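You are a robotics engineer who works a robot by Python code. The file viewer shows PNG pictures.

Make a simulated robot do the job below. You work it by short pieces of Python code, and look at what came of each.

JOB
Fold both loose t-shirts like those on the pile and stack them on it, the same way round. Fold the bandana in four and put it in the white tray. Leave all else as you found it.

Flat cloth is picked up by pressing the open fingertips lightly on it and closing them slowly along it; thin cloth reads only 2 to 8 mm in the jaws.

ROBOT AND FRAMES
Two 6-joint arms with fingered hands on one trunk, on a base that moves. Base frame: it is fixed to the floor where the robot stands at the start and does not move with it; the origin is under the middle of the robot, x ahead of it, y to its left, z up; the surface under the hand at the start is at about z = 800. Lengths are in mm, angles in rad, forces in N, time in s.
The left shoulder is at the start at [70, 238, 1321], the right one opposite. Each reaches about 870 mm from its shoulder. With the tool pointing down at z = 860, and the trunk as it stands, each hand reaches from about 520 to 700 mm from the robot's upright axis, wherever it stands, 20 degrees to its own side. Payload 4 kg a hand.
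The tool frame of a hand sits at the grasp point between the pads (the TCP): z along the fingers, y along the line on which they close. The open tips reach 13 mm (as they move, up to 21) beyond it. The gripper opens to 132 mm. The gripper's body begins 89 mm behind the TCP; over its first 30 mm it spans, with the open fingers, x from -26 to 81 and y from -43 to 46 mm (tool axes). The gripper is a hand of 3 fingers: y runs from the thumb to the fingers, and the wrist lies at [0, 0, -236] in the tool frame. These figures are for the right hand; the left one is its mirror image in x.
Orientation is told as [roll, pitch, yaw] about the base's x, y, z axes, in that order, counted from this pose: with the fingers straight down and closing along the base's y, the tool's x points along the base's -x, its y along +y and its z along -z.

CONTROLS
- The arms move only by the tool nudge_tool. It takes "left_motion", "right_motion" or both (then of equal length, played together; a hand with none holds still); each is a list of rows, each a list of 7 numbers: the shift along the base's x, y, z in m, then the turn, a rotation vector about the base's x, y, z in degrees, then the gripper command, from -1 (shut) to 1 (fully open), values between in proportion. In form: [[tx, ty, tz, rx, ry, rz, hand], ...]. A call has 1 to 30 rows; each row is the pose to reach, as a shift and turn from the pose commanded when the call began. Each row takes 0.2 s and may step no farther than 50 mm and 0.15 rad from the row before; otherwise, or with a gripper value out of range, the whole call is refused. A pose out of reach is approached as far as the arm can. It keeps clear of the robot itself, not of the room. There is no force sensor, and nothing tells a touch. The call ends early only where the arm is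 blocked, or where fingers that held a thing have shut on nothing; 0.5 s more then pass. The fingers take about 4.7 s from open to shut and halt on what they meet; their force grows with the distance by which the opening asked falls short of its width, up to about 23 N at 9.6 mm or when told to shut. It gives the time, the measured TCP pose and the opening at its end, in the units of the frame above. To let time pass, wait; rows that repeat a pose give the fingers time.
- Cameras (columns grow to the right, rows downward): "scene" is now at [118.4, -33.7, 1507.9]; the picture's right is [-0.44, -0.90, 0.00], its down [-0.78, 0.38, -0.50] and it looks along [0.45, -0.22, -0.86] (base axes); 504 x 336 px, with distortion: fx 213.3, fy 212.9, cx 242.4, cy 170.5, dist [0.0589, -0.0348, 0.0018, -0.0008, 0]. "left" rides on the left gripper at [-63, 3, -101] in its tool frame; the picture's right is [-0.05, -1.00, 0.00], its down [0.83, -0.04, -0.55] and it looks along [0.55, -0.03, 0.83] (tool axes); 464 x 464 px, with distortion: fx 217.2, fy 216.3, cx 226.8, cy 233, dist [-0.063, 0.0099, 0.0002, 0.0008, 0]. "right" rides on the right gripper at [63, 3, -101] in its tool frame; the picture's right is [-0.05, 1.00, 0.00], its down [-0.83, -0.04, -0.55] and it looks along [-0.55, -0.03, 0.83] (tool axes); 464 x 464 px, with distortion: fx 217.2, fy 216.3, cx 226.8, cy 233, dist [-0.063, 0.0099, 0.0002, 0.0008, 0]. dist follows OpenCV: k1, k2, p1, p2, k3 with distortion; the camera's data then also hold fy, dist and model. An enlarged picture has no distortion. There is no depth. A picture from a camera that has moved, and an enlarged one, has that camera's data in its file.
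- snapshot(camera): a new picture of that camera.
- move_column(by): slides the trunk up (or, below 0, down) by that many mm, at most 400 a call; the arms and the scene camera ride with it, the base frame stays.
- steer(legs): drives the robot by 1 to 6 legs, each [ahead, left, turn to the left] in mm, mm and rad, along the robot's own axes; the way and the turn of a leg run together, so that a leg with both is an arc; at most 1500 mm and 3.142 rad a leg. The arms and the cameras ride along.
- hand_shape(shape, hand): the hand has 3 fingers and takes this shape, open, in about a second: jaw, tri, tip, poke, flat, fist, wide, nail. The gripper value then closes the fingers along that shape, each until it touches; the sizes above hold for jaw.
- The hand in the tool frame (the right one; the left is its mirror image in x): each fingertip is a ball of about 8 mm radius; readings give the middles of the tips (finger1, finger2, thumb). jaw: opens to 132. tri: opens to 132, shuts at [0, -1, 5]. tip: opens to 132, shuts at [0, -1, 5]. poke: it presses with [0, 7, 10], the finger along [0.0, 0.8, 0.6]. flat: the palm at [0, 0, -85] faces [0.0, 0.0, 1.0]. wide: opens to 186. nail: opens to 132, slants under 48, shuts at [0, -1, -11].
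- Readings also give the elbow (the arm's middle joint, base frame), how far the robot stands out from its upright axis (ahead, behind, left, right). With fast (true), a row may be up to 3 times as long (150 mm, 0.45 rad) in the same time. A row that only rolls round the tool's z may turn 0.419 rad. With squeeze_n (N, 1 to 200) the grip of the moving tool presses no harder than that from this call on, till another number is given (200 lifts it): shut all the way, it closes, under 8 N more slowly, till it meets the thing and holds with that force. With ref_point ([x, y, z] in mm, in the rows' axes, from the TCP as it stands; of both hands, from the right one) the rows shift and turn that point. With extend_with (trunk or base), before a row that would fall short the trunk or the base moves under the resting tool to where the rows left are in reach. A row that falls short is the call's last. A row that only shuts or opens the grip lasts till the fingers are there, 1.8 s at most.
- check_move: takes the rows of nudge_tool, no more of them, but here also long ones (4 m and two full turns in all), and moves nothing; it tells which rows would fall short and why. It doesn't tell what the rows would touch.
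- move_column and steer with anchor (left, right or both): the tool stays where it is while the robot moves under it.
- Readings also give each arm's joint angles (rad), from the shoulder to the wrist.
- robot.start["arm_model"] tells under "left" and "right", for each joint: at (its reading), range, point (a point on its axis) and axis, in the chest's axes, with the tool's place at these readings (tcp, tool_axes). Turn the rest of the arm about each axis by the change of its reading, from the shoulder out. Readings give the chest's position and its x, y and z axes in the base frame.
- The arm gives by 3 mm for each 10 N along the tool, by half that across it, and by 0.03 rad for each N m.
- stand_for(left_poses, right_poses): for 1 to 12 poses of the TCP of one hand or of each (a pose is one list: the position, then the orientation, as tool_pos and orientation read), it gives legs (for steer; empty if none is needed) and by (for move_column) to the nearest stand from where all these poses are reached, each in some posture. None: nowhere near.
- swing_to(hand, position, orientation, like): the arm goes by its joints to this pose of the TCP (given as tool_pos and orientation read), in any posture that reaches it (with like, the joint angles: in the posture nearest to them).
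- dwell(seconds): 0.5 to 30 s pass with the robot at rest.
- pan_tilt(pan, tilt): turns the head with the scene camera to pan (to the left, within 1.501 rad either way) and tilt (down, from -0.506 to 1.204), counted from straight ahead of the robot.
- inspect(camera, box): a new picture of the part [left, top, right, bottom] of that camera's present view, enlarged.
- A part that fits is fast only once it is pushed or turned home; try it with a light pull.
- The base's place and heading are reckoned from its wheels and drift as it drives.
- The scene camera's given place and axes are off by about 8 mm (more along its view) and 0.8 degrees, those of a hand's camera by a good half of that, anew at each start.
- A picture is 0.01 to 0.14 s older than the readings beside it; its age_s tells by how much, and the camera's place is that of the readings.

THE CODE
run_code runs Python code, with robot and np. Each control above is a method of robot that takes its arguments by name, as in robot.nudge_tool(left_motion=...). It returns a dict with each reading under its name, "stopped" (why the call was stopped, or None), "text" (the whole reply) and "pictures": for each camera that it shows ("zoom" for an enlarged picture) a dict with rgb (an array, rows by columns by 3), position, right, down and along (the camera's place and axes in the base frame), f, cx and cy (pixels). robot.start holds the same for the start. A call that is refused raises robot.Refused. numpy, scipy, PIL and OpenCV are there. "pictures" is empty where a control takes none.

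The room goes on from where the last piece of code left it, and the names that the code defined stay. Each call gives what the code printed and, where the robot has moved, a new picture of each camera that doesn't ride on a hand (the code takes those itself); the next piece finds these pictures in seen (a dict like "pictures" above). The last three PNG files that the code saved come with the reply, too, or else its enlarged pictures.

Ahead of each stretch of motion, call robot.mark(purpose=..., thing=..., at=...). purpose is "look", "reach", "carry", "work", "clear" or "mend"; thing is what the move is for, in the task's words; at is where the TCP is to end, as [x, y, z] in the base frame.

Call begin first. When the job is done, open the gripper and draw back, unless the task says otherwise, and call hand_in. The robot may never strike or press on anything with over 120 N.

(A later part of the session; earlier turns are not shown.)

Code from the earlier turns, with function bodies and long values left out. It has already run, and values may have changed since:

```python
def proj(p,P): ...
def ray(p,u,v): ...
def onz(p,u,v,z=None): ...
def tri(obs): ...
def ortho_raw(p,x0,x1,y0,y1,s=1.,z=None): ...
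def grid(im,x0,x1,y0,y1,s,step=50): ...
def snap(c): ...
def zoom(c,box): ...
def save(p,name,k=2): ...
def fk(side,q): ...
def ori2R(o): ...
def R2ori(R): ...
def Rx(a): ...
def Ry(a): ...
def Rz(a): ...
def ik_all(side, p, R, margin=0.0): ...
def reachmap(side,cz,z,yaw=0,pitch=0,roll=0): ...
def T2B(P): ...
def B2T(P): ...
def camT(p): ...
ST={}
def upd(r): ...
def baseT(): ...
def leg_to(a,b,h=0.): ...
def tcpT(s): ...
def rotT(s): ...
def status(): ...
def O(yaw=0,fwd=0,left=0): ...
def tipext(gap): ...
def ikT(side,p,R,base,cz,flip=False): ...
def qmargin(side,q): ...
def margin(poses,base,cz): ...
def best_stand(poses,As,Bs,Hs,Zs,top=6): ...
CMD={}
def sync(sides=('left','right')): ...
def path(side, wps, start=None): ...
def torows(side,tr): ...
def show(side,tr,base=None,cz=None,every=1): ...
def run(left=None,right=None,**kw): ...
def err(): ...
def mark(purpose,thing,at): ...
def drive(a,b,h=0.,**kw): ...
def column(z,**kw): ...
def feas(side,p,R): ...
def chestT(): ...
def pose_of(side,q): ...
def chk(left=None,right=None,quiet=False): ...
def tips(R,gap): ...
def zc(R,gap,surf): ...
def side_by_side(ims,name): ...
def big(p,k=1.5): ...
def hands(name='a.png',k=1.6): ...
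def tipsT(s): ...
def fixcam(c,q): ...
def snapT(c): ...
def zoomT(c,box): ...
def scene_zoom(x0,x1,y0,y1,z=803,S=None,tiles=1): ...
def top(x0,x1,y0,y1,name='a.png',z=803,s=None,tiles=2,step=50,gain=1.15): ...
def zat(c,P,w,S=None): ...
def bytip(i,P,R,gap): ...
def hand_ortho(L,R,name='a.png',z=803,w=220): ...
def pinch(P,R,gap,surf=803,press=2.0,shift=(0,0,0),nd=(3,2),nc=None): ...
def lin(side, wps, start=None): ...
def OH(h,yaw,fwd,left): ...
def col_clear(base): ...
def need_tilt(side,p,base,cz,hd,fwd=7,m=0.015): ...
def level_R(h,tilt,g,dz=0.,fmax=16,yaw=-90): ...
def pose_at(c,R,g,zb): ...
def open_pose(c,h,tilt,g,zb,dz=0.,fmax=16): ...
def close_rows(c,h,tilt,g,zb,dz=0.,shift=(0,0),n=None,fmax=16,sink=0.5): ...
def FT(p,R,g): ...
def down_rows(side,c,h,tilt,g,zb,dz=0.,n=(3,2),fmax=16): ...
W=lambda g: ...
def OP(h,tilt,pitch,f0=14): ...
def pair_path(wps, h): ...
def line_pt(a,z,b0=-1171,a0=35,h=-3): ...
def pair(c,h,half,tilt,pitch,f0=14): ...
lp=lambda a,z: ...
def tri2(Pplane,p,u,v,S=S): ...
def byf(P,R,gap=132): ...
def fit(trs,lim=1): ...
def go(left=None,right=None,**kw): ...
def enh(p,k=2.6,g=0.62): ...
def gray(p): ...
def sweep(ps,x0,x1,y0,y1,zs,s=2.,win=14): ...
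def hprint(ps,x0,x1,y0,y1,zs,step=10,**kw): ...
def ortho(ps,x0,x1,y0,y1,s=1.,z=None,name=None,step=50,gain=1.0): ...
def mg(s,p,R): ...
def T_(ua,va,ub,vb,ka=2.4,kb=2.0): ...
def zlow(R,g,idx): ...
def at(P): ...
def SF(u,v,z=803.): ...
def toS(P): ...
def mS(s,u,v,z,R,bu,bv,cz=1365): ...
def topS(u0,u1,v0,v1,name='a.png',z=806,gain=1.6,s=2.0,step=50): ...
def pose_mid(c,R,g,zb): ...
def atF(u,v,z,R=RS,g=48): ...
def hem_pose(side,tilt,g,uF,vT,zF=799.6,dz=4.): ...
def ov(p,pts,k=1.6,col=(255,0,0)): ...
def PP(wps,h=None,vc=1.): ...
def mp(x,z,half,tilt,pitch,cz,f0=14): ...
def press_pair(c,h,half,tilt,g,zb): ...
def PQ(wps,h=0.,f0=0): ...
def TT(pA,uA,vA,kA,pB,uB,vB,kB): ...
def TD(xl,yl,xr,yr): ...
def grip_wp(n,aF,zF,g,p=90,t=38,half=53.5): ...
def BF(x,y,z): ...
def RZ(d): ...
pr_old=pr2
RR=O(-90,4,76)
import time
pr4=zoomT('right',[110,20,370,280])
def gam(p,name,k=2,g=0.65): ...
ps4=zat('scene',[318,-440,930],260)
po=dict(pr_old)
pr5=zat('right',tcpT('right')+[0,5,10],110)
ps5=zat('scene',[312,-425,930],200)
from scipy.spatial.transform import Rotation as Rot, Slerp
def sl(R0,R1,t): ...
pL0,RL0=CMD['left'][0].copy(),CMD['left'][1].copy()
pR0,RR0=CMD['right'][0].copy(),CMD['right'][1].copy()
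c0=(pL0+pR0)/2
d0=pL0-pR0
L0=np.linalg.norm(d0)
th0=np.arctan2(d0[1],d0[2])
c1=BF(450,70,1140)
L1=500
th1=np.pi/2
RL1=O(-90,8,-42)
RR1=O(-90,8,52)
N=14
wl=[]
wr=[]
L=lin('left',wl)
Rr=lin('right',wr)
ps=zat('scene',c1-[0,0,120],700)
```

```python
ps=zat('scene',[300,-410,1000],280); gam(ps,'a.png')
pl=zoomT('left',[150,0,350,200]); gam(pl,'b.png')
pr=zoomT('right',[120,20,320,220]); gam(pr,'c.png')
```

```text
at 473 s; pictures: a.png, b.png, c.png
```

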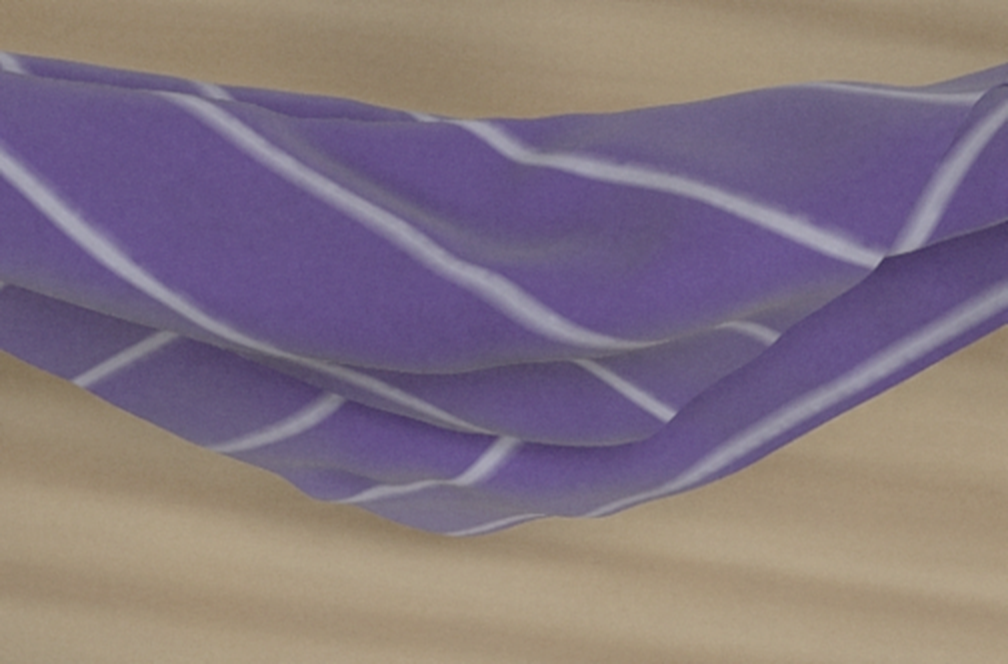

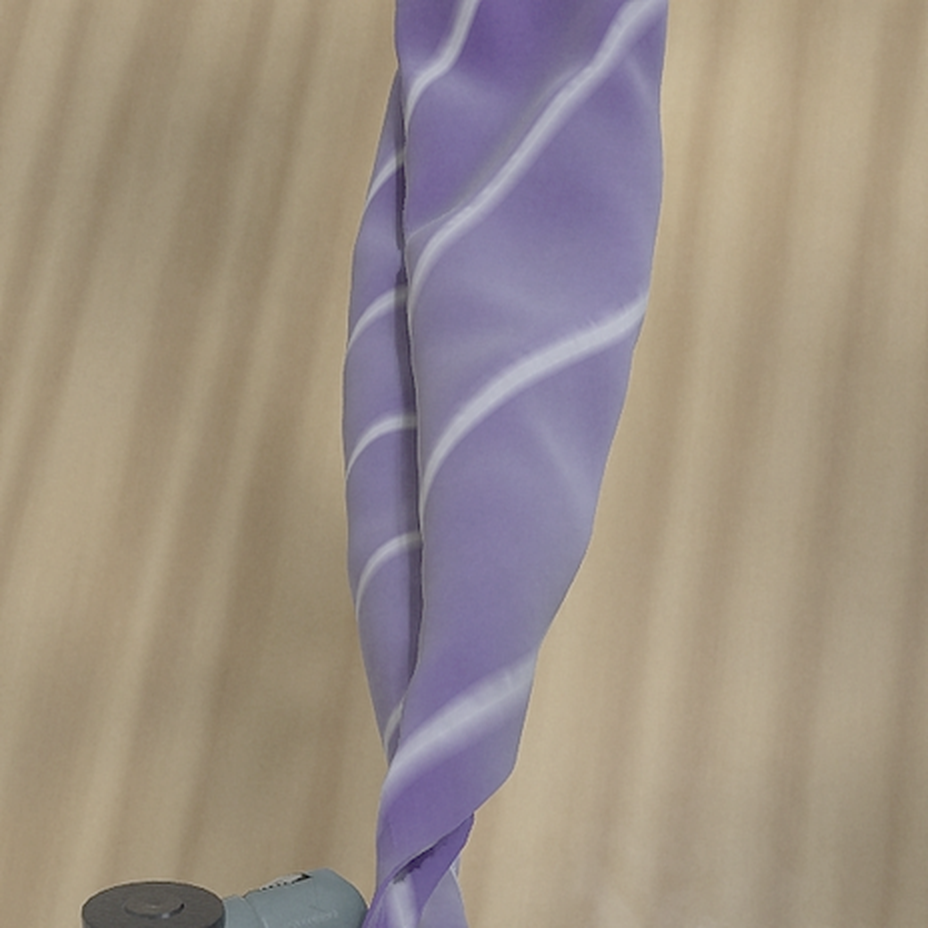

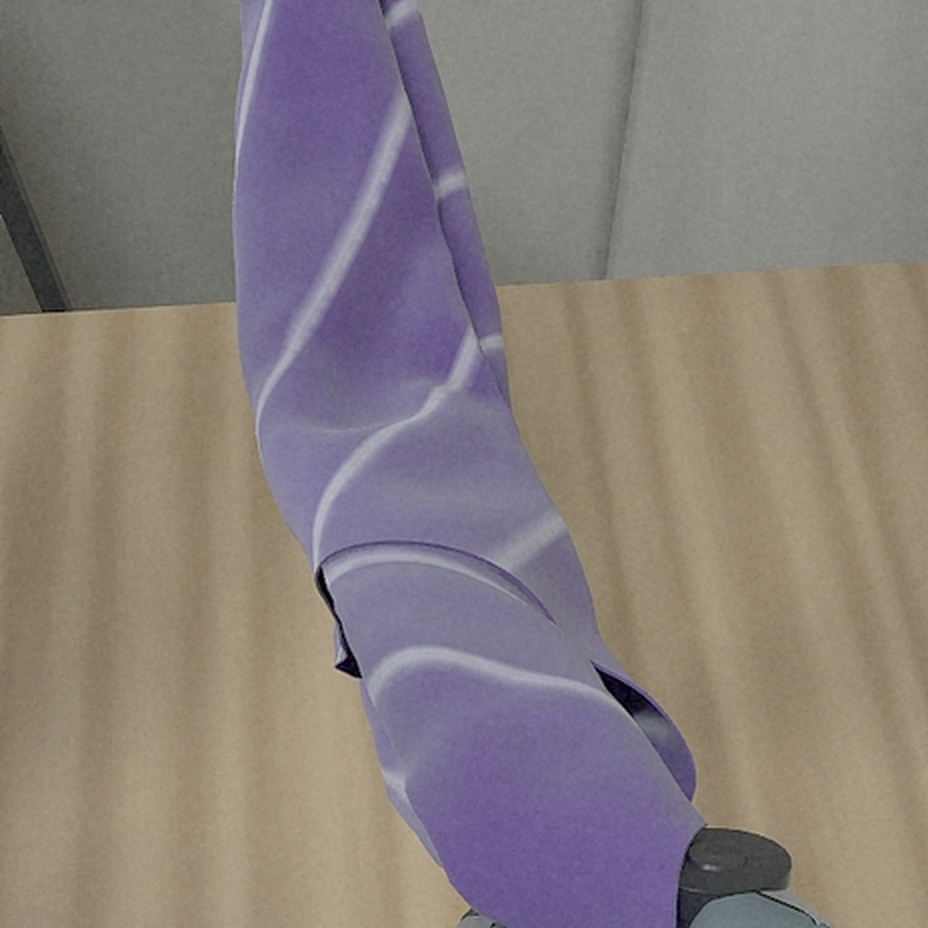

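```python
def diagpose(cx,cy,z,h,half,lL,lR,fL,fR):
    u=np.array([-np.sin(np.radians(h)),np.cos(np.radians(h)),0])
    c_=BF(cx,cy,z)
    return (c_+half*u, RZ(h*0.6)@O(-90,fL,-lL)),(c_-half*u, RZ(h*0.6)@O(-90,fR,lR))
K=[(7,diagpose(575,135,1115,18,252,40,52,14,22)),
   (10,diagpose(420,90,890,18,250,28,38,4,10)),
   (4,diagpose(375,80,838,18,248,22,32,0,6))]
L=path('left',[(n,a[0],a[1],0) for n,(a,b) in K]); Rr=path('right',[(n,b[0],b[1],0) for n,(a,b) in K])
show('left',L,every=3); show('right',Rr,every=3)
print(chk(L,Rr))
```

```text
l 0 [ 323. -111. 1139.] step 19 0.04 gap 0 m 0.43 [0.14, 1.1, 0.0, 1.79, 1.79, -1.46, 0.33]
l 3 [ 348.  -80. 1131.] step 11 0.04 gap 0 m 0.48 [0.15, 1.1, 0.0, 1.72, 1.75, -1.39, 0.32]
l 6 [ 355.  -68. 1115.] step 6 0.04 gap 0 m 0.46 [0.03, 1.19, 0.0, 1.75, 1.77, -1.19, 0.35]
l 9 [ 330.  -76. 1068.] step 26 0.03 gap 0 m 0.44 [-0.06, 1.15, 0.0, 1.79, 1.68, -1.19, 0.35]
l 12 [274. -94. 986.] step 36 0.03 gap 0 m 0.39 [-0.29, 1.11, 0.0, 1.86, 1.55, -1.08, 0.33]
l 15 [ 216. -112.  909.] step 30 0.03 gap 0 m 0.38 [-0.41, 0.93, 0.0, 1.87, 1.33, -1.09, 0.28]
l 18 [ 178. -123.  861.] step 18 0.03 gap 0 m 0.39 [-0.45, 0.77, 0.0, 1.86, 1.13, -1.16, 0.26]
l 20 [ 157. -128.  838.] step 15 0.03 gap 0 m 0.40 [-0.46, 0.68, 0.0, 1.85, 1.0, -1.22, 0.25]
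left min margin 0.382 at 14 of 21
r 0 [ 354. -607. 1139.] step 49 0.02 gap 0 m 0.34 [0.31, 0.46, 0.0, 1.9, 1.38, -1.67, 0.55]
r 3 [ 466. -565. 1131.] step 34 0.02 gap 0 m 0.32 [0.59, 0.18, 0.0, 1.47, 1.09, -1.69, 0.32]
r 6 [ 511. -547. 1115.] step 8 0.02 gap 0 m 0.29 [0.68, 0.12, 0.0, 1.26, 1.02, -1.59, 0.16]
r 9 [ 486. -555. 1068.] step 26 0.03 gap 0 m 0.29 [0.61, 0.12, 0.0, 1.28, 0.96, -1.62, 0.1]
r 12 [ 429. -572.  986.] step 36 0.03 gap 0 m 0.31 [0.42, 0.14, 0.0, 1.36, 0.91, -1.61, 0.01]
r 15 [ 370. -588.  909.] step 30 0.03 gap 0 m 0.32 [0.25, 0.15, 0.0, 1.4, 0.85, -1.57, -0.11]
r 18 [ 332. -596.  861.] step 18 0.03 gap 0 m 0.30 [0.16, 0.13, 0.0, 1.41, 0.75, -1.55, -0.17]
r 20 [ 310. -600.  838.] step 15 0.03 gap 0 m 0.28 [0.12, 0.11, 0.0, 1.42, 0.68, -1.54, -0.19]
right min margin 0.283 at 8 of 21
every row is in reach
True
at 473 s; pictures: scene
```

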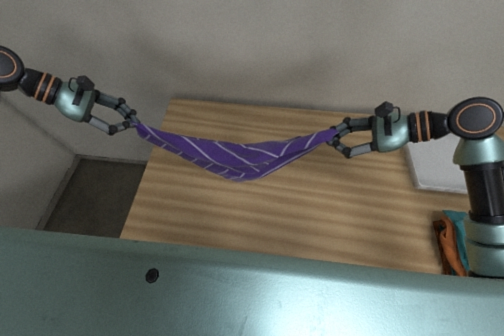

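```python
mark('carry','bandana: lay it so that a side corner lies out',L[-1][0])
go(left=L,right=Rr); status()
top(50,700,-750,-20,'a.png',z=802,gain=1.3); hands('h.png')
```

```text
t 478.0 stopped None base [-1.40983e+02 -4.46442e+02  7.00000e-03] chest z 1390.2
  left [ 157.4 -128.5  836.8] [ -0.1 -22.1 -79.2] gap 0.0 q [-0.49, 0.7, 0.0, 1.86, 1.02, -1.19, 0.25]
  right [ 310.3 -599.2  836.6] [  6.   32.2 -79.4] gap 0.0 q [0.09, 0.12, 0.0, 1.45, 0.69, -1.54, -0.18]
at 478 s; pictures: scene, a.png, h.png
```

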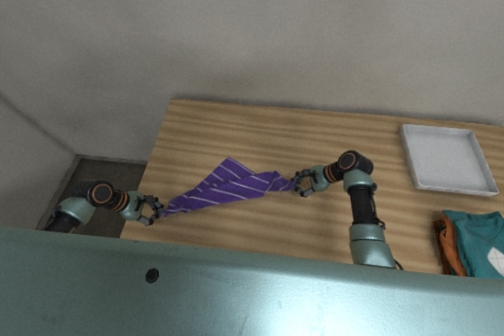

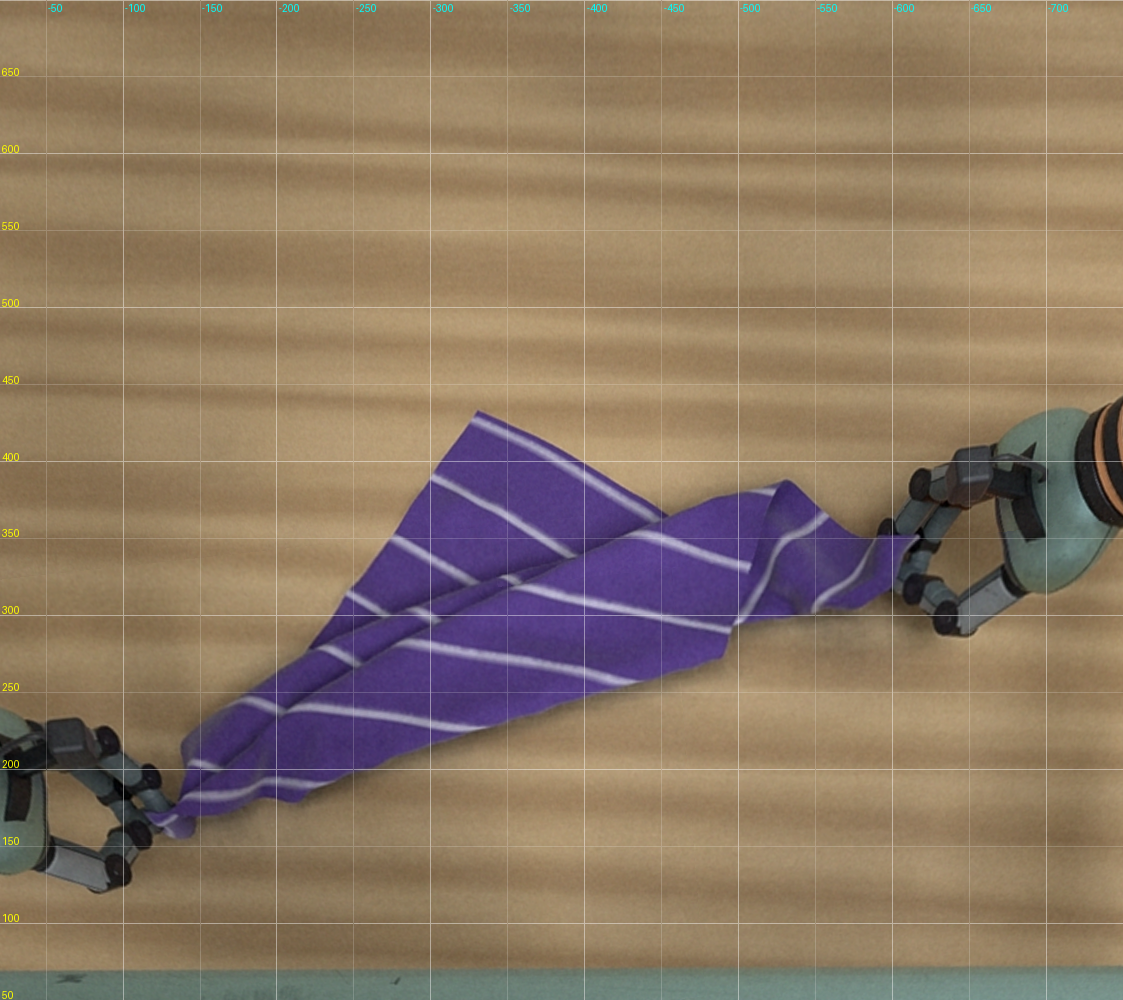

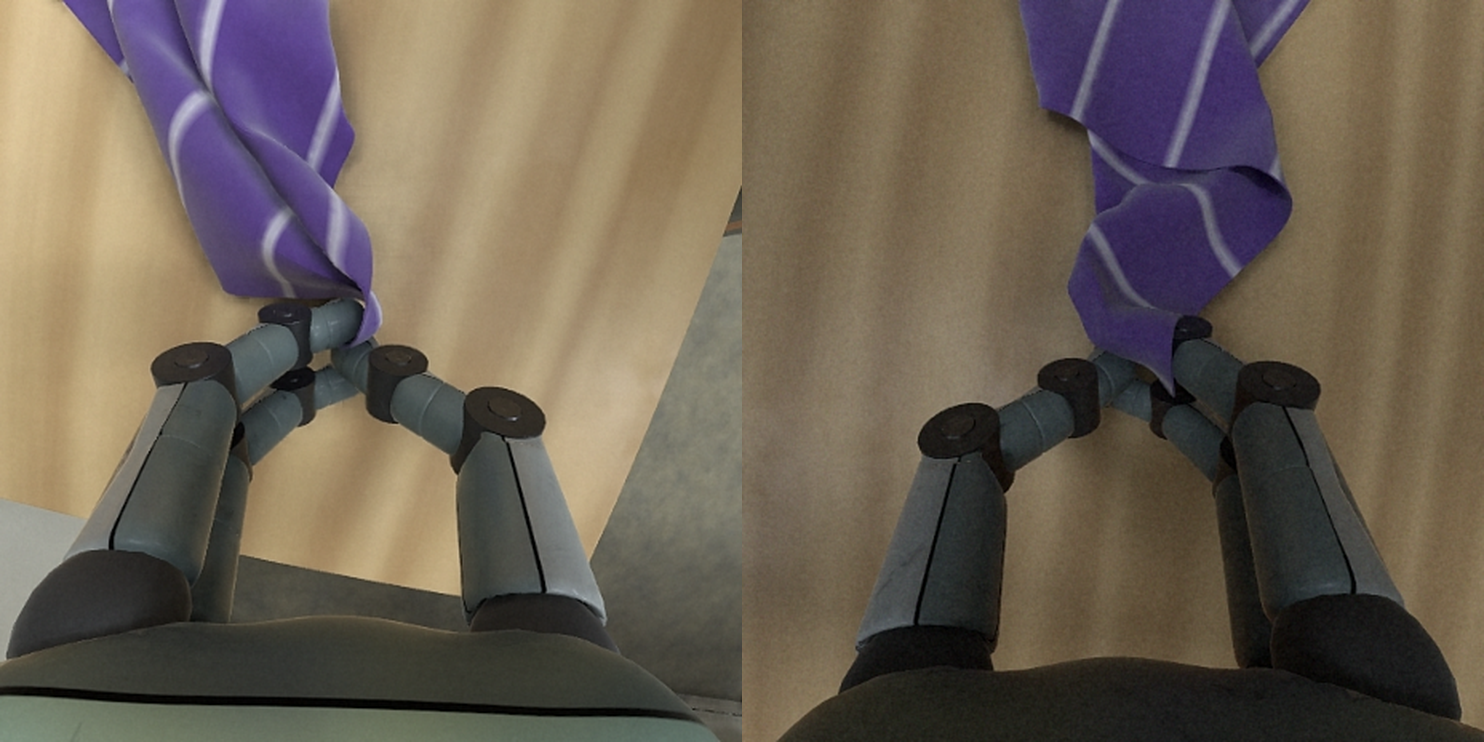

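```python
D=np.array([433,-331.]); e=np.array([-0.49,-0.87]); e/=np.linalg.norm(e); n_=np.array([e[1],-e[0]])
print(n_)
c=D+20*e+14.5*n_
for tilt in [-18,-22,-26,22]:
    try:
        p_,R_=open_pose(c,-29,tilt,26,799.6)[:2]
        print(tilt,np.round(p_,1),np.round(R_[:,2],2),np.round(p_+tips(R_,26),1).tolist(),round(qmargin('left',ikT('left',p_,R_,baseT(),1390)),2),round(qmargin('left',ikT('left',p_,R_,baseT(),1365)),2))
    except Exception as ex: print(tilt,ex, open_pose(c,-29,tilt,26,799.6))
```

```text
[-0.87130794  0.49073666]
-18 [ 408.4 -345.1  813.8] [-0.05 -0.32 -0.94] [[432.3, -346.2, 807.6], [421.3, -366.1, 815.0], [388.8, -336.4, 807.6]] 0.06 0.05
-22 [ 408.6 -344.6  814. ] [-0.06 -0.39 -0.92] [[432.4, -346.0, 807.6], [421.6, -365.5, 816.6], [388.7, -336.6, 807.6]] 0.09 0.08
-26 [ 408.7 -344.2  814.3] [-0.07 -0.46 -0.89] [[432.4, -345.8, 807.6], [422.0, -364.7, 818.1], [388.7, -336.8, 807.6]] 0.12 0.11
22 [ 412.3 -337.9  814. ] [ 0.3   0.26 -0.92] [[436.9, -337.9, 816.6], [426.1, -357.3, 807.6], [395.0, -325.3, 807.6]] -0.22 -0.25
at 478 s; pictures: none, as the robot has not moved
```

```python
c=D+17*e+14.5*n_
pD,RD=open_pose(c,-29,-22,26,799.6)[:2]
p0,R0=CMD['left'][0].copy(),CMD['left'][1].copy()
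mark('clear','bandana first corner',p0+[0,14,14])
L=path('left',[(5,p0+[-2,10,4],R0,26),(2,p0+[10,16,45],R0,26)])
go(left=L)
pl=snapT('left'); save(pl,'b.png',1.5)
print(ST['left_finger_gap'])
```

```text
24.5
at 480 s; pictures: scene, b.png
```

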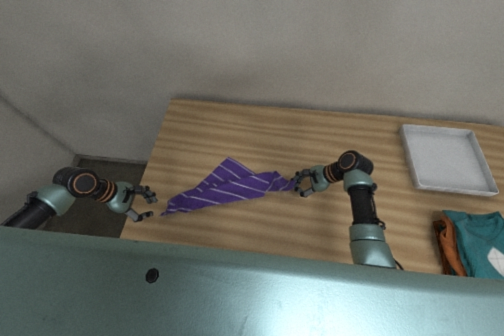

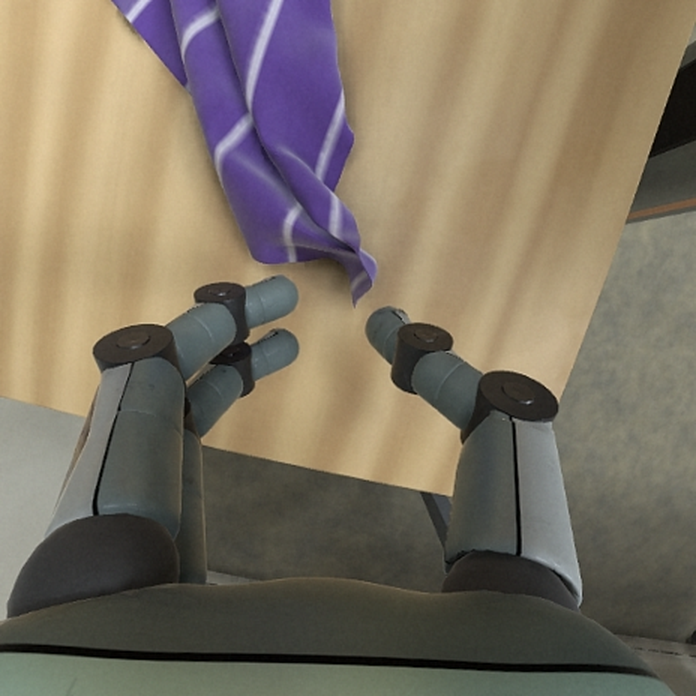

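```python
mark('reach','bandana side corner',pD)
L=path('left',[(11,pD+[0,4,42],RD,26)])
show('left',L,every=0)
go(left=L); status()
pl=zat('left',[415,-345,802],170); gam(pl,'b.png',g=0.8)
ps=zat('scene',[400,-345,802],250); gam(ps,'a.png',g=0.8)
```

```text
left min margin 0.092 at 10 of 11
t 482.5 stopped None base [-1.40983e+02 -4.46442e+02  7.00000e-03] chest z 1390.2
  left [ 411.1 -339.7  855. ] [   7.4  -22.1 -118.9] gap 24.5 q [0.5, -0.08, 0.0, 1.01, 0.33, -1.56, -0.46]
  right [ 310.9 -600.3  836.1] [  5.9  32.2 -79.4] gap 0.0 q [0.08, 0.12, 0.0, 1.46, 0.69, -1.54, -0.18]
at 482 s; pictures: scene, b.png, a.png
```

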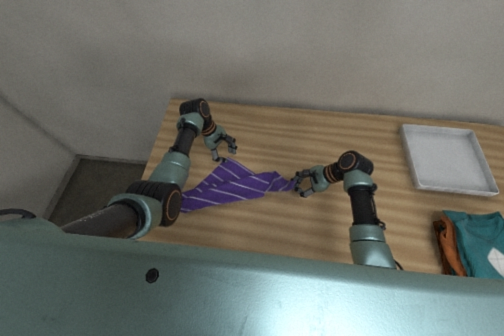

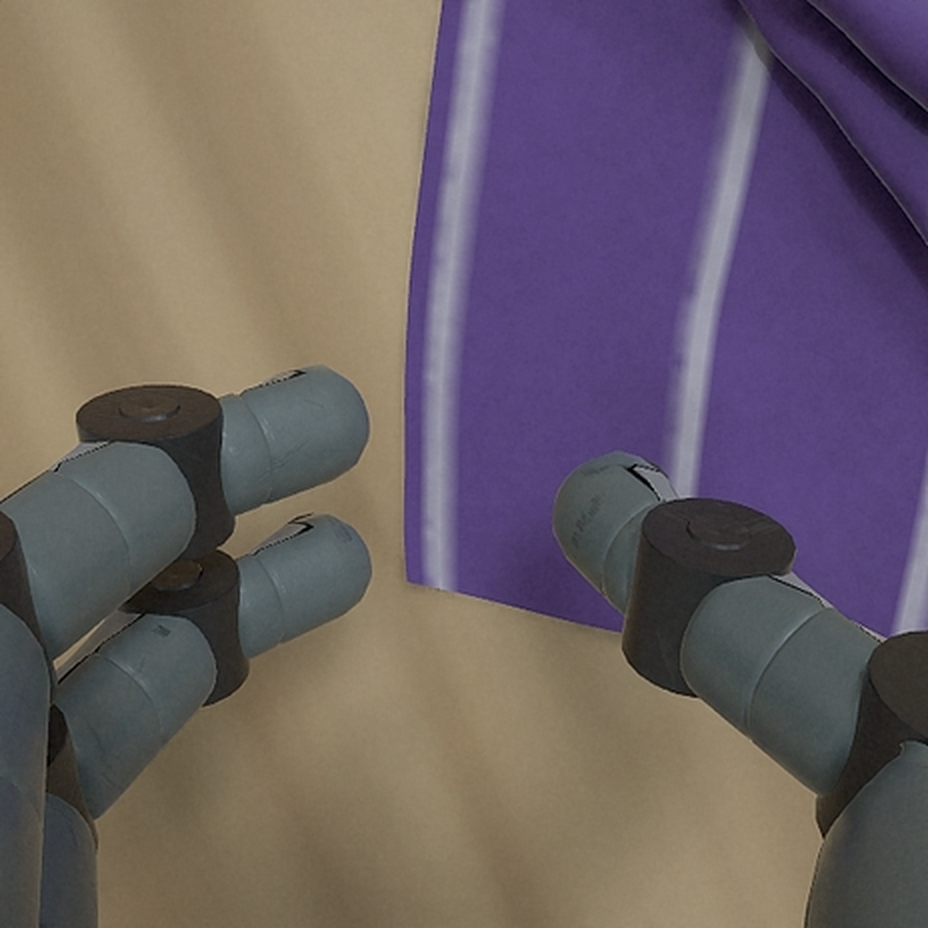

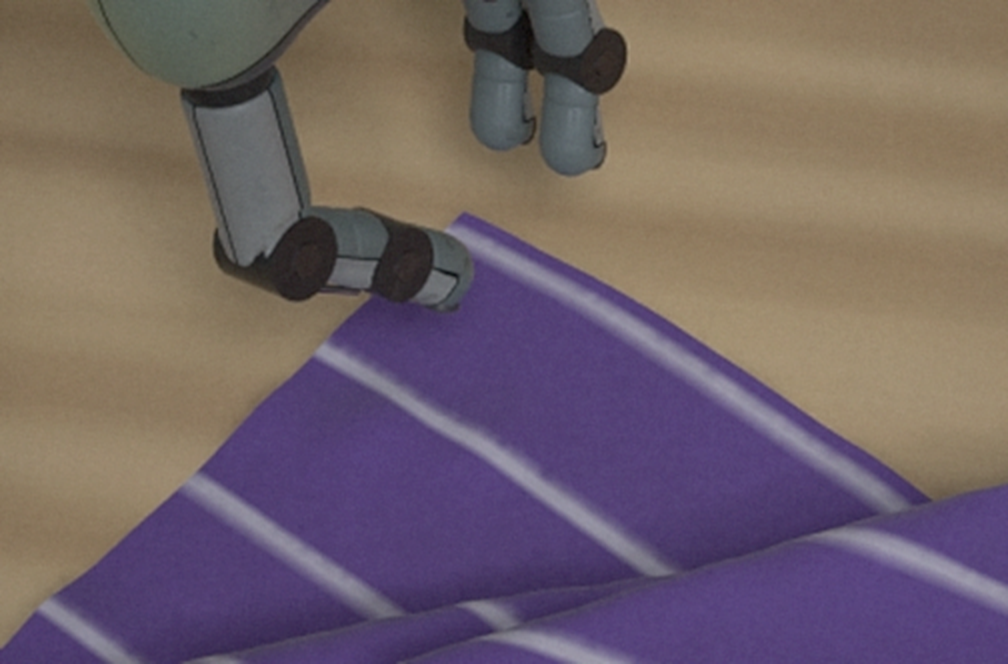

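```python
D1=onz(pl,407/2,582/2,801.5); E1=onz(pl,407/2,330/2,801.5); F1=onz(pl,620/2,632/2,801.5)
print(D1,E1,F1,onz(ps,465/2,212/2,801.5))
D=D1[:2]; e=(E1-D1)[:2]; e/=np.linalg.norm(e); n_=np.array([e[1],-e[0]]); print(e,n_,np.degrees(np.arctan2(-n_[1],-n_[0])))
c=D+17*e+14.5*n_
pD,RD=open_pose(c,-27,-22,26,799.6)[:2]
T_=pD+tips(RD,26); print([(round((t[:2]-D)@e,1),round((t[:2]-D)@n_,1),round(t[2],1)) for t in T_])
rows=close_rows(c,-27,-22,26,799.6,shift=tuple(7*n_))
for r in rows:
    T_=r[1]+tips(r[2],r[3]); print(r[0],round(r[3],1),[(round((t[:2]-D)@e,1),round((t[:2]-D)@n_,1),round(t[2],1)) for t in T_])
```

```text
[ 434.47417065 -329.40782736  801.5       ] [ 414.68783418 -373.32149889  801.5       ] [ 399.55216082 -304.51025034  801.5       ] [ 433.446488   -330.76795257  801.5       ]
[-0.41079945 -0.91172573] [-0.91172573  0.41079945] -24.255064901115645
[(np.float64(11.6), np.float64(-7.2), np.float64(807.6)), (np.float64(33.8), np.float64(-6.1), np.float64(816.6)), (np.float64(22.4), np.float64(36.2), np.float64(807.6))]
Traceback (most recent call last):
  File "code200", line 9, in <module>
    T_=r[1]+tips(r[2],r[3]); print(r[0],round(r[3],1),[(round((t[:2]-D)@e,1),round((t[:2]-D)@n_,1),round(t[2],1)) for t in T_])
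                      ~^^^
IndexError: tuple index out of range
at 482 s; pictures: none, as the robot has not moved
```

```python
print(len(rows),rows[0])
for r in rows:
    T_=r[0]+tips(r[1],r[2]); print(round(r[2],1),[(round(float((t[:2]-D)@e),1),round(float((t[:2]-D)@n_),1),round(float(t[2]),1)) for t in T_])
```

```text
8 (array([ 411.44748769, -341.90733942,  813.97110703]), array([[ 0.42093266,  0.90638551, -0.03579106],
       [ 0.82612686, -0.39935734, -0.39752751],
       [-0.37460659,  0.13776436, -0.91689197]]), 22.28571428571429)
22.3 [(11.5, -4.3, 807.5), (33.7, -3.2, 816.5), (22.5, 35.3, 807.5)]
18.6 [(11.4, -1.4, 807.5), (33.6, -0.4, 816.4), (22.6, 34.4, 807.5)]
14.9 [(11.3, 1.5, 807.4), (33.5, 2.5, 816.4), (22.7, 33.5, 807.4)]
11.1 [(11.2, 4.3, 807.3), (33.4, 5.4, 816.3), (22.8, 32.7, 807.3)]
7.4 [(11.1, 7.2, 807.2), (33.3, 8.3, 816.2), (22.9, 31.8, 807.2)]
3.7 [(11.0, 10.1, 807.2), (33.3, 11.2, 816.2), (23.0, 30.9, 807.3)]
0.0 [(11.1, 12.9, 806.7), (33.4, 14.0, 815.7), (22.9, 30.1, 807.8)]
0.0 [(11.1, 12.9, 806.7), (33.4, 14.0, 815.7), (22.9, 30.1, 807.8)]
at 482 s; pictures: none, as the robot has not moved
```

```python
mark('reach','bandana side corner',pD)
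go(left=path('left',[(2,pD+[0,1,10],RD,26),(2,pD,RD,26)])); err(); print(np.round(tipsT('left'),1))
go(left=rows+[rows[-1]]); status(); err()
pl=zat('left',tcpT('left'),130); gam(pl,'b.png',g=0.8)
```

```text
left meas-cmd [ 0.7 -0.8  3.4] tips [[-12.0, 20.8, 4.9], [11.7, 21.6, 4.6], [-0.2, -21.8, 3.7]] gap 27.4
  right meas-cmd [-0.2 -0.4 -1.5] tips [[11.8, 5.3, 3.6], [-11.6, 2.0, 3.4], [-0.2, 0.8, 0.0]] gap 0.0
[[ 426.6 -363.4  819.9]
 [ 437.4 -344.1  811.4]
 [ 393.1 -335.9  811.4]]
t 486.1 stopped None base [-1.40983e+02 -4.46442e+02  7.00000e-03] chest z 1390.3
  left [ 408.7 -340.6  815.4] [  16.6  -21.8 -117.1] gap 2.2 q [0.38, -0.05, 0.0, 1.04, 0.43, -1.33, -0.49]
  right [ 310.3 -600.2  836.5] [  6.   32.2 -79.3] gap 0.0 q [0.08, 0.12, 0.0, 1.46, 0.69, -1.54, -0.18]
  left meas-cmd [ 3.3 -1.4  1.8] tips [[-11.9, 2.6, 3.4], [12.4, 3.6, 2.7], [0.3, -1.0, -0.7]] gap 2.2
  right meas-cmd [ 0.1 -0.3 -1.5] tips [[11.8, 5.3, 3.6], [-11.6, 2.0, 3.4], [-0.2, 0.8, 0.0]] gap 0.0
at 486 s; pictures: scene, b.png
```

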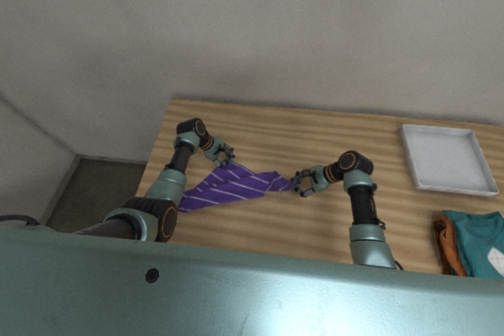

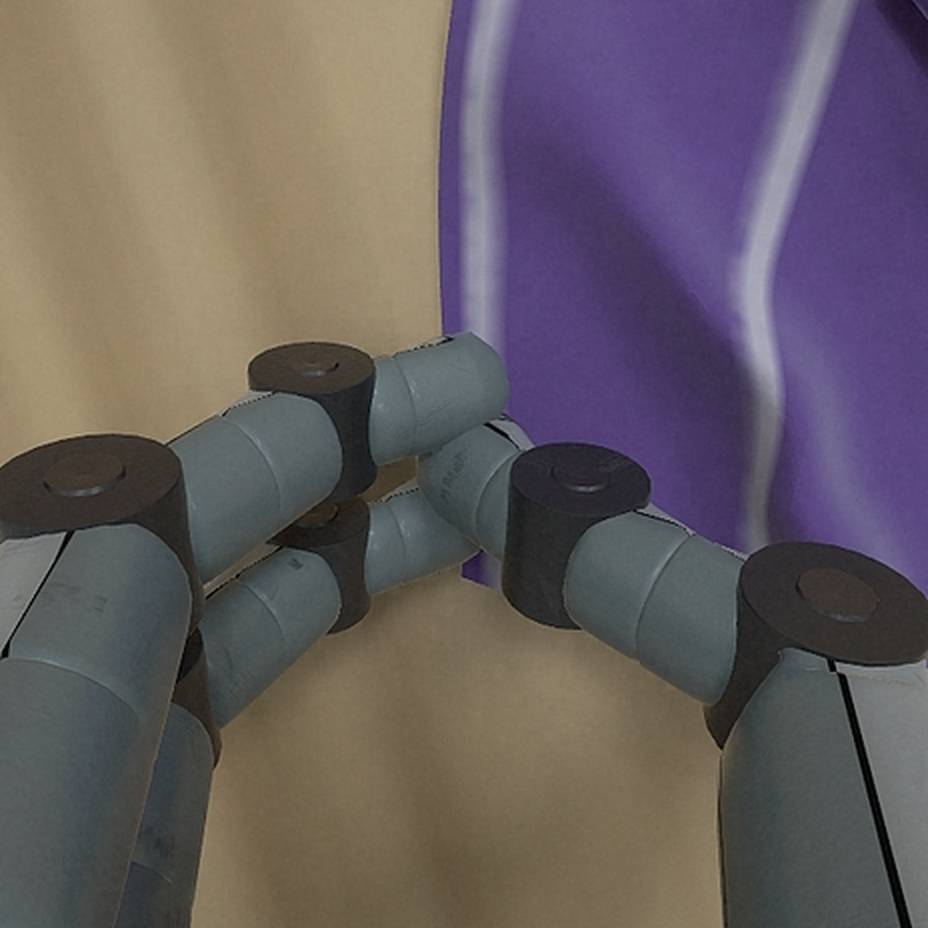

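```python
c=D+20*e+36*n_
pD,RD=open_pose(c,-27,-18,38,800.6)[:2]
mark('mend','bandana side corner: pinch missed',pD)
p0,R0=CMD['left'][0].copy(),CMD['left'][1].copy()
L=path('left',[(2,p0+[0,0,14],R0,6),(6,pD+[0,0,16],RD,38)])
show('left',L,every=0)
go(left=L); status()
pl=zat('left',[410,-335,802],170); gam(pl,'b.png',g=0.8)
```

```text
left min margin 0.059 at 7 of 8
t 488.7 stopped None base [-1.40983e+02 -4.46442e+02  7.00000e-03] chest z 1390.2
  left [ 391.6 -337.5  829.1] [   5.3  -18.2 -117.1] gap 37.4 q [0.43, -0.11, 0.0, 1.05, 0.23, -1.52, -0.44]
  right [ 310.5 -600.1  836.4] [  6.   32.2 -79.4] gap 0.0 q [0.08, 0.12, 0.0, 1.46, 0.69, -1.54, -0.18]
at 489 s; pictures: scene, b.png
```

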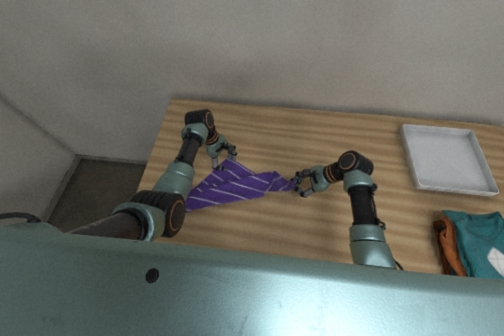

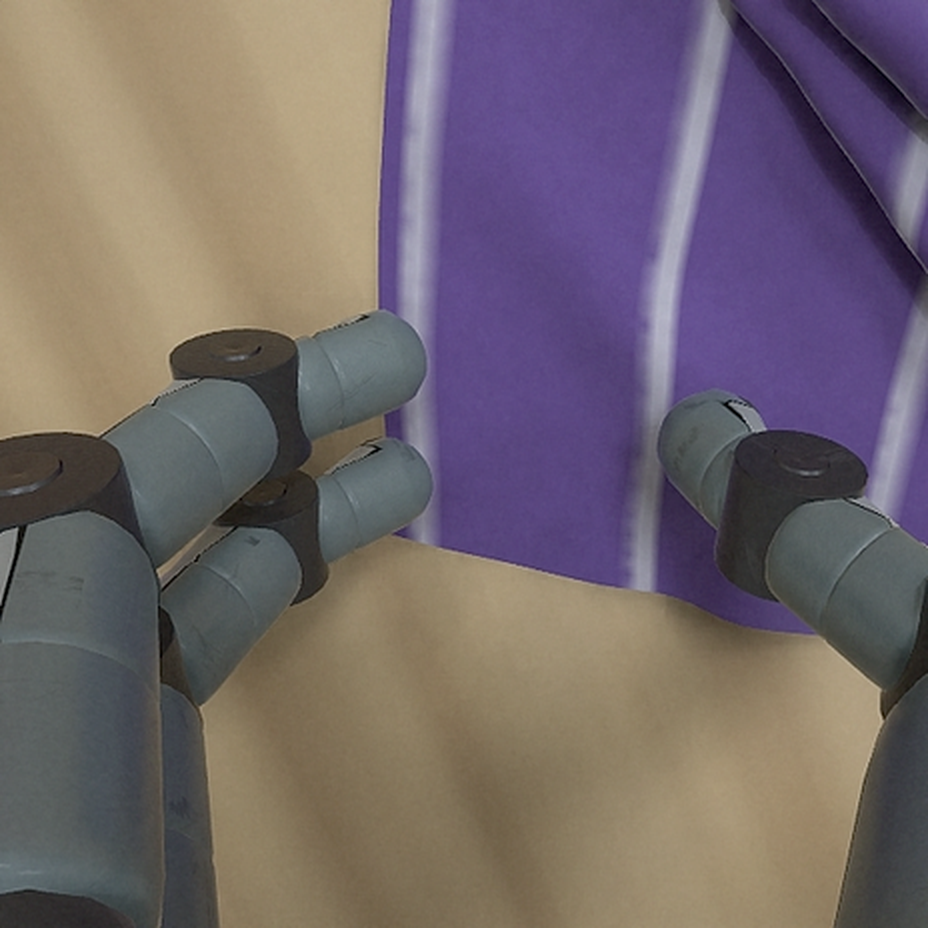

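```python
D1=onz(pl,387/2,533/2,801.5); E1=onz(pl,379/2,280/2,801.5)
D=D1[:2]; e=(E1-D1)[:2]; e/=np.linalg.norm(e); n_=np.array([e[1],-e[0]]); hD=np.degrees(np.arctan2(-n_[1],-n_[0])); print(D,hD)
c=D+19*e+36*n_
pD,RD=open_pose(c,-25,-18,38,800.4)[:2]
T_=pD+tips(RD,38); print([(round(float((t[:2]-D)@e),1),round(float((t[:2]-D)@n_),1),round(float(t[2]),1)) for t in T_])
go(left=path('left',[(3,pD,RD,38)])); err(); print(np.round(tipsT('left'),1))
pl=zat('left',[405,-335,802],150); gam(pl,'b.png',g=0.8)
```

```text
[ 431.87936388 -328.9634639 ] -24.348831163923577
[(13.0, 8.5, 808.4), (35.8, 8.8, 815.8), (25.0, 63.5, 808.4)]
  left meas-cmd [ 0.1 -0.6  2.2] tips [[-12.3, 27.6, 4.1], [12.4, 27.0, 5.8], [-0.4, -26.9, 4.0]] gap 38.2
  right meas-cmd [-0.4 -0.5 -1.3] tips [[11.8, 5.3, 3.6], [-11.6, 2.0, 3.4], [-0.2, 0.8, 0.0]] gap 0.0
[[ 409.7 -358.8  819.1]
 [ 418.9 -337.8  809.7]
 [ 364.6 -326.9  810.9]]
at 490 s; pictures: scene, b.png
```

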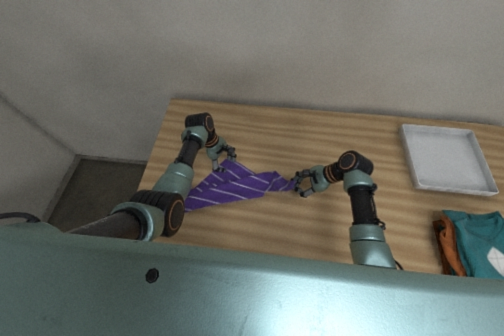

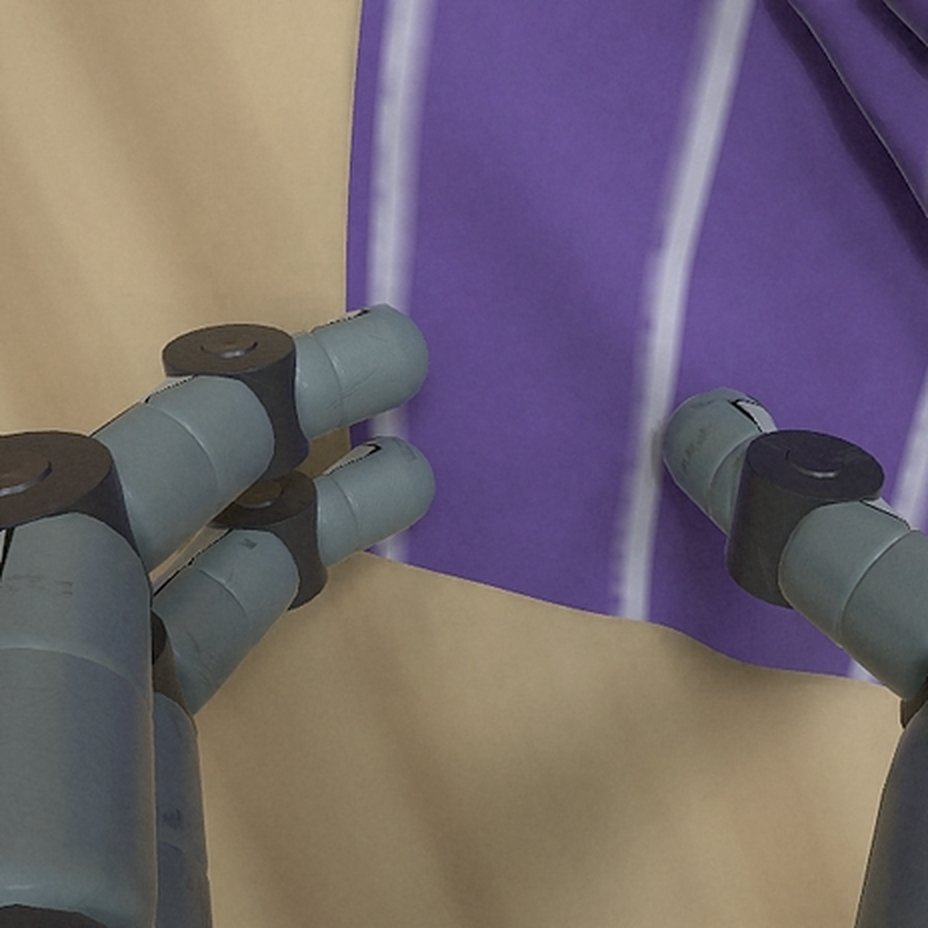

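```python
for dz in [1.0,-1.0]:
    R_=level_R(-25,-18,30,dz); print(dz,np.round(tips(R_,30)[:,2],1))
dz=1.0 if tips(level_R(-25,-18,30,1.0),30)[2,2]<tips(level_R(-25,-18,30,1.0),30)[0,2] else -1.0
rows=close_rows(c,-25,-18,38,800.2,dz=dz,fmax=17)
for r in rows:
    T_=r[0]+tips(r[1],r[2]); print(round(r[2],1),[(round(float((t[:2]-D)@e),1),round(float((t[:2]-D)@n_),1),round(float(t[2]),1)) for t in T_])
go(left=rows+[rows[-1]]); status(); err()
pl=zat('left',tcpT('left'),130); gam(pl,'b.png',g=0.8)
```

```text
1.0 [-6.7  0.8 -5.7]
-1.0 [-5.7  1.8 -6.7]
34.2 [(12.8, 10.4, 809.1), (35.7, 10.7, 816.5), (25.2, 61.6, 808.2)]
30.4 [(12.8, 12.3, 808.9), (35.7, 12.6, 816.3), (25.2, 59.7, 808.1)]
26.6 [(12.8, 14.2, 808.8), (35.6, 14.5, 816.2), (25.2, 57.8, 808.1)]
22.8 [(12.8, 16.2, 808.6), (35.6, 16.4, 816.0), (25.2, 55.8, 808.0)]
19.0 [(12.8, 18.1, 808.5), (35.6, 18.3, 815.9), (25.2, 53.9, 808.0)]
15.2 [(12.8, 20.0, 808.3), (35.6, 20.2, 815.7), (25.2, 52.0, 807.9)]
11.4 [(12.8, 21.9, 808.1), (35.6, 22.1, 815.6), (25.2, 50.1, 807.9)]
7.6 [(12.8, 23.8, 808.0), (35.6, 24.1, 815.4), (25.2, 48.2, 807.8)]
3.8 [(12.8, 25.7, 807.9), (35.6, 26.0, 815.3), (25.2, 46.3, 807.8)]
0.0 [(12.9, 27.6, 807.4), (35.7, 27.8, 814.8), (25.1, 44.4, 808.0)]
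0.0 [(12.9, 27.6, 807.4), (35.7, 27.8, 814.8), (25.1, 44.4, 808.0)]
t 492.7 stopped None base [-1.40983e+02 -4.46442e+02  7.00000e-03] chest z 1390.3
  left [ 389.2 -334.8  815.4] [  14.3  -18.  -115. ] gap 0.0 q [0.3, -0.08, 0.0, 1.18, 0.31, -1.38, -0.43]
  right [ 309.8 -600.   836.9] [  6.   32.2 -79.3] gap 0.0 q [0.08, 0.12, 0.0, 1.46, 0.69, -1.54, -0.18]
  left meas-cmd [0.3 0.3 1.6] tips [[-12.4, 5.0, 5.6], [11.9, 3.9, 3.2], [0.4, -4.1, 3.1]] gap 0.0
  right meas-cmd [-0.3 -0.1 -1.1] tips [[11.8, 5.3, 3.6], [-11.6, 2.0, 3.4], [-0.2, 0.8, 0.0]] gap 0.0
at 493 s; pictures: scene, b.png
```

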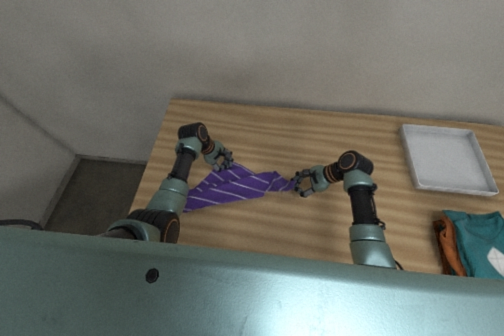

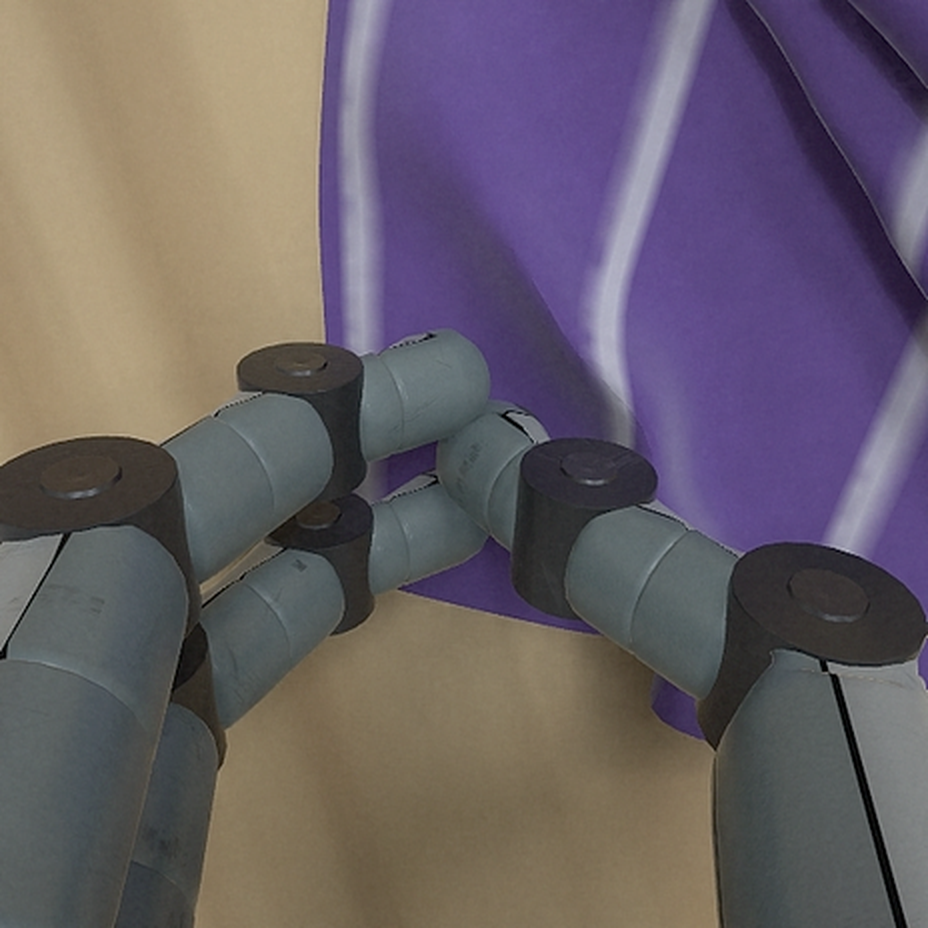

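```python
def en(P): return (round(float((P[:2]-D)@e),1),round(float((P[:2]-D)@n_),1))
for nm,(u,v) in {'edge':(325,330),'edge far':(322,100),'stripe1':(362,330),'stripe1 low':(375,490),'side edge':(400,592),'side2':(600,632),'side3':(655,705),'stripe2':(610,350),'stripe3':(845,540)}.items():
    print(nm,en(onz(pl,u/2,v/2,801.5)))
print([en(t)+(round(float(t[2]),1),) for t in tipsT('left')])
ps=zat('scene',[385,-330,810],160); gam(ps,'a.png',g=0.8)
pr=zat('right',[385,-335,810],200); gam(pr,'b.png',g=0.7)
```

```text
edge (38.7, 7.1)
edge far (73.1, 4.4)
stripe1 (39.5, 13.5)
stripe1 low (13.3, 17.8)
side edge (-4.3, 23.9)
side2 (-4.3, 59.1)
side3 (-15.4, 70.1)
stripe2 (41.6, 53.6)
stripe3 (18.2, 93.0)
[(36.1, 30.4, 815.2), (12.3, 31.8, 809.7), (23.7, 39.7, 811.5)]
Traceback (most recent call last):
  File "code206", line 6, in <module>
    pr=zat('right',[385,-335,810],200); gam(pr,'b.png',g=0.7)
  File "code23", line 7, in zat
    return zoomT(c,[max(uv[0]-k,0),max(uv[1]-k*ar,0),min(uv[0]+k,wd-1),min(uv[1]+k*ar,h-1)])
  File "code18", line 6, in zoomT
    def zoomT(c,box): return fixcam(c,camT(zoom(c,box)))
                                           ~~~~^^^^^^^
  File "code2", line 63, in zoom
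    def zoom(c,box): return robot.inspect(camera=c,box=[int(round(b)) for b in box])['pictures']['zoom']
                                                            ~~~~~^^^
ValueError: cannot convert float NaN to integer
at 493 s; pictures: a.png
```

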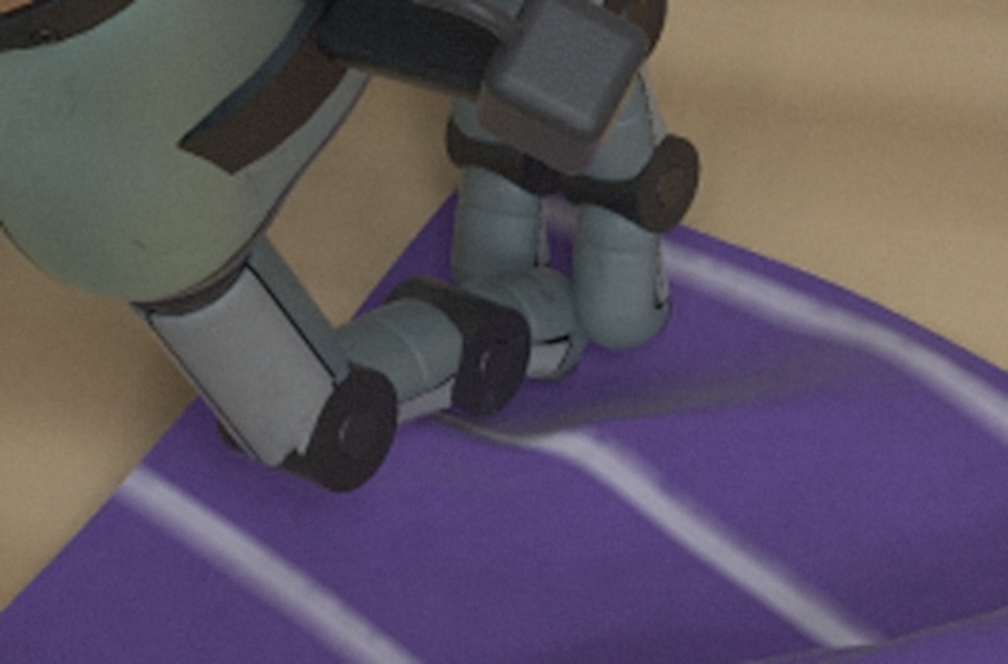

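```python
c=D+19*e+(6+36)*n_
pD,RD=open_pose(c,-25,-18,55,800.0,dz=-2.0)[:2]
p0,R0=CMD['left'][0].copy(),CMD['left'][1].copy()
L=path('left',[(2,p0+[0,0,20],R0,8),(9,pD+[0,0,22],RD,55)])
show('left',L,every=0)
go(left=L); status(); err()
pl=zat('left',[400,-330,802],190); gam(pl,'b.png',g=0.8)
ps=zat('scene',[385,-320,810],200); gam(ps,'a.png',g=0.8)
```

```text
left min margin 0.064 at 10 of 11
t 495.3 stopped None base [-1.40983e+02 -4.46442e+02  7.00000e-03] chest z 1390.2
  left [ 384.2 -333.3  835.5] [   5.6  -18.2 -114.7] gap 54.0 q [0.38, -0.1, 0.0, 1.14, 0.23, -1.55, -0.39]
  right [ 310.5 -600.1  836.5] [  6.   32.2 -79.4] gap 0.0 q [0.08, 0.12, 0.0, 1.46, 0.69, -1.54, -0.18]
  left meas-cmd [ 0.2 -0.4 -1.7] tips [[-12.5, 34.8, 5.3], [12.1, 34.3, 5.2], [0.1, -35.7, 4.2]] gap 54.0
  right meas-cmd [ 0.3 -0.3 -1.5] tips [[11.8, 5.3, 3.6], [-11.6, 2.0, 3.4], [-0.2, 0.8, 0.0]] gap 0.0
at 495 s; pictures: scene, b.png, a.png
```

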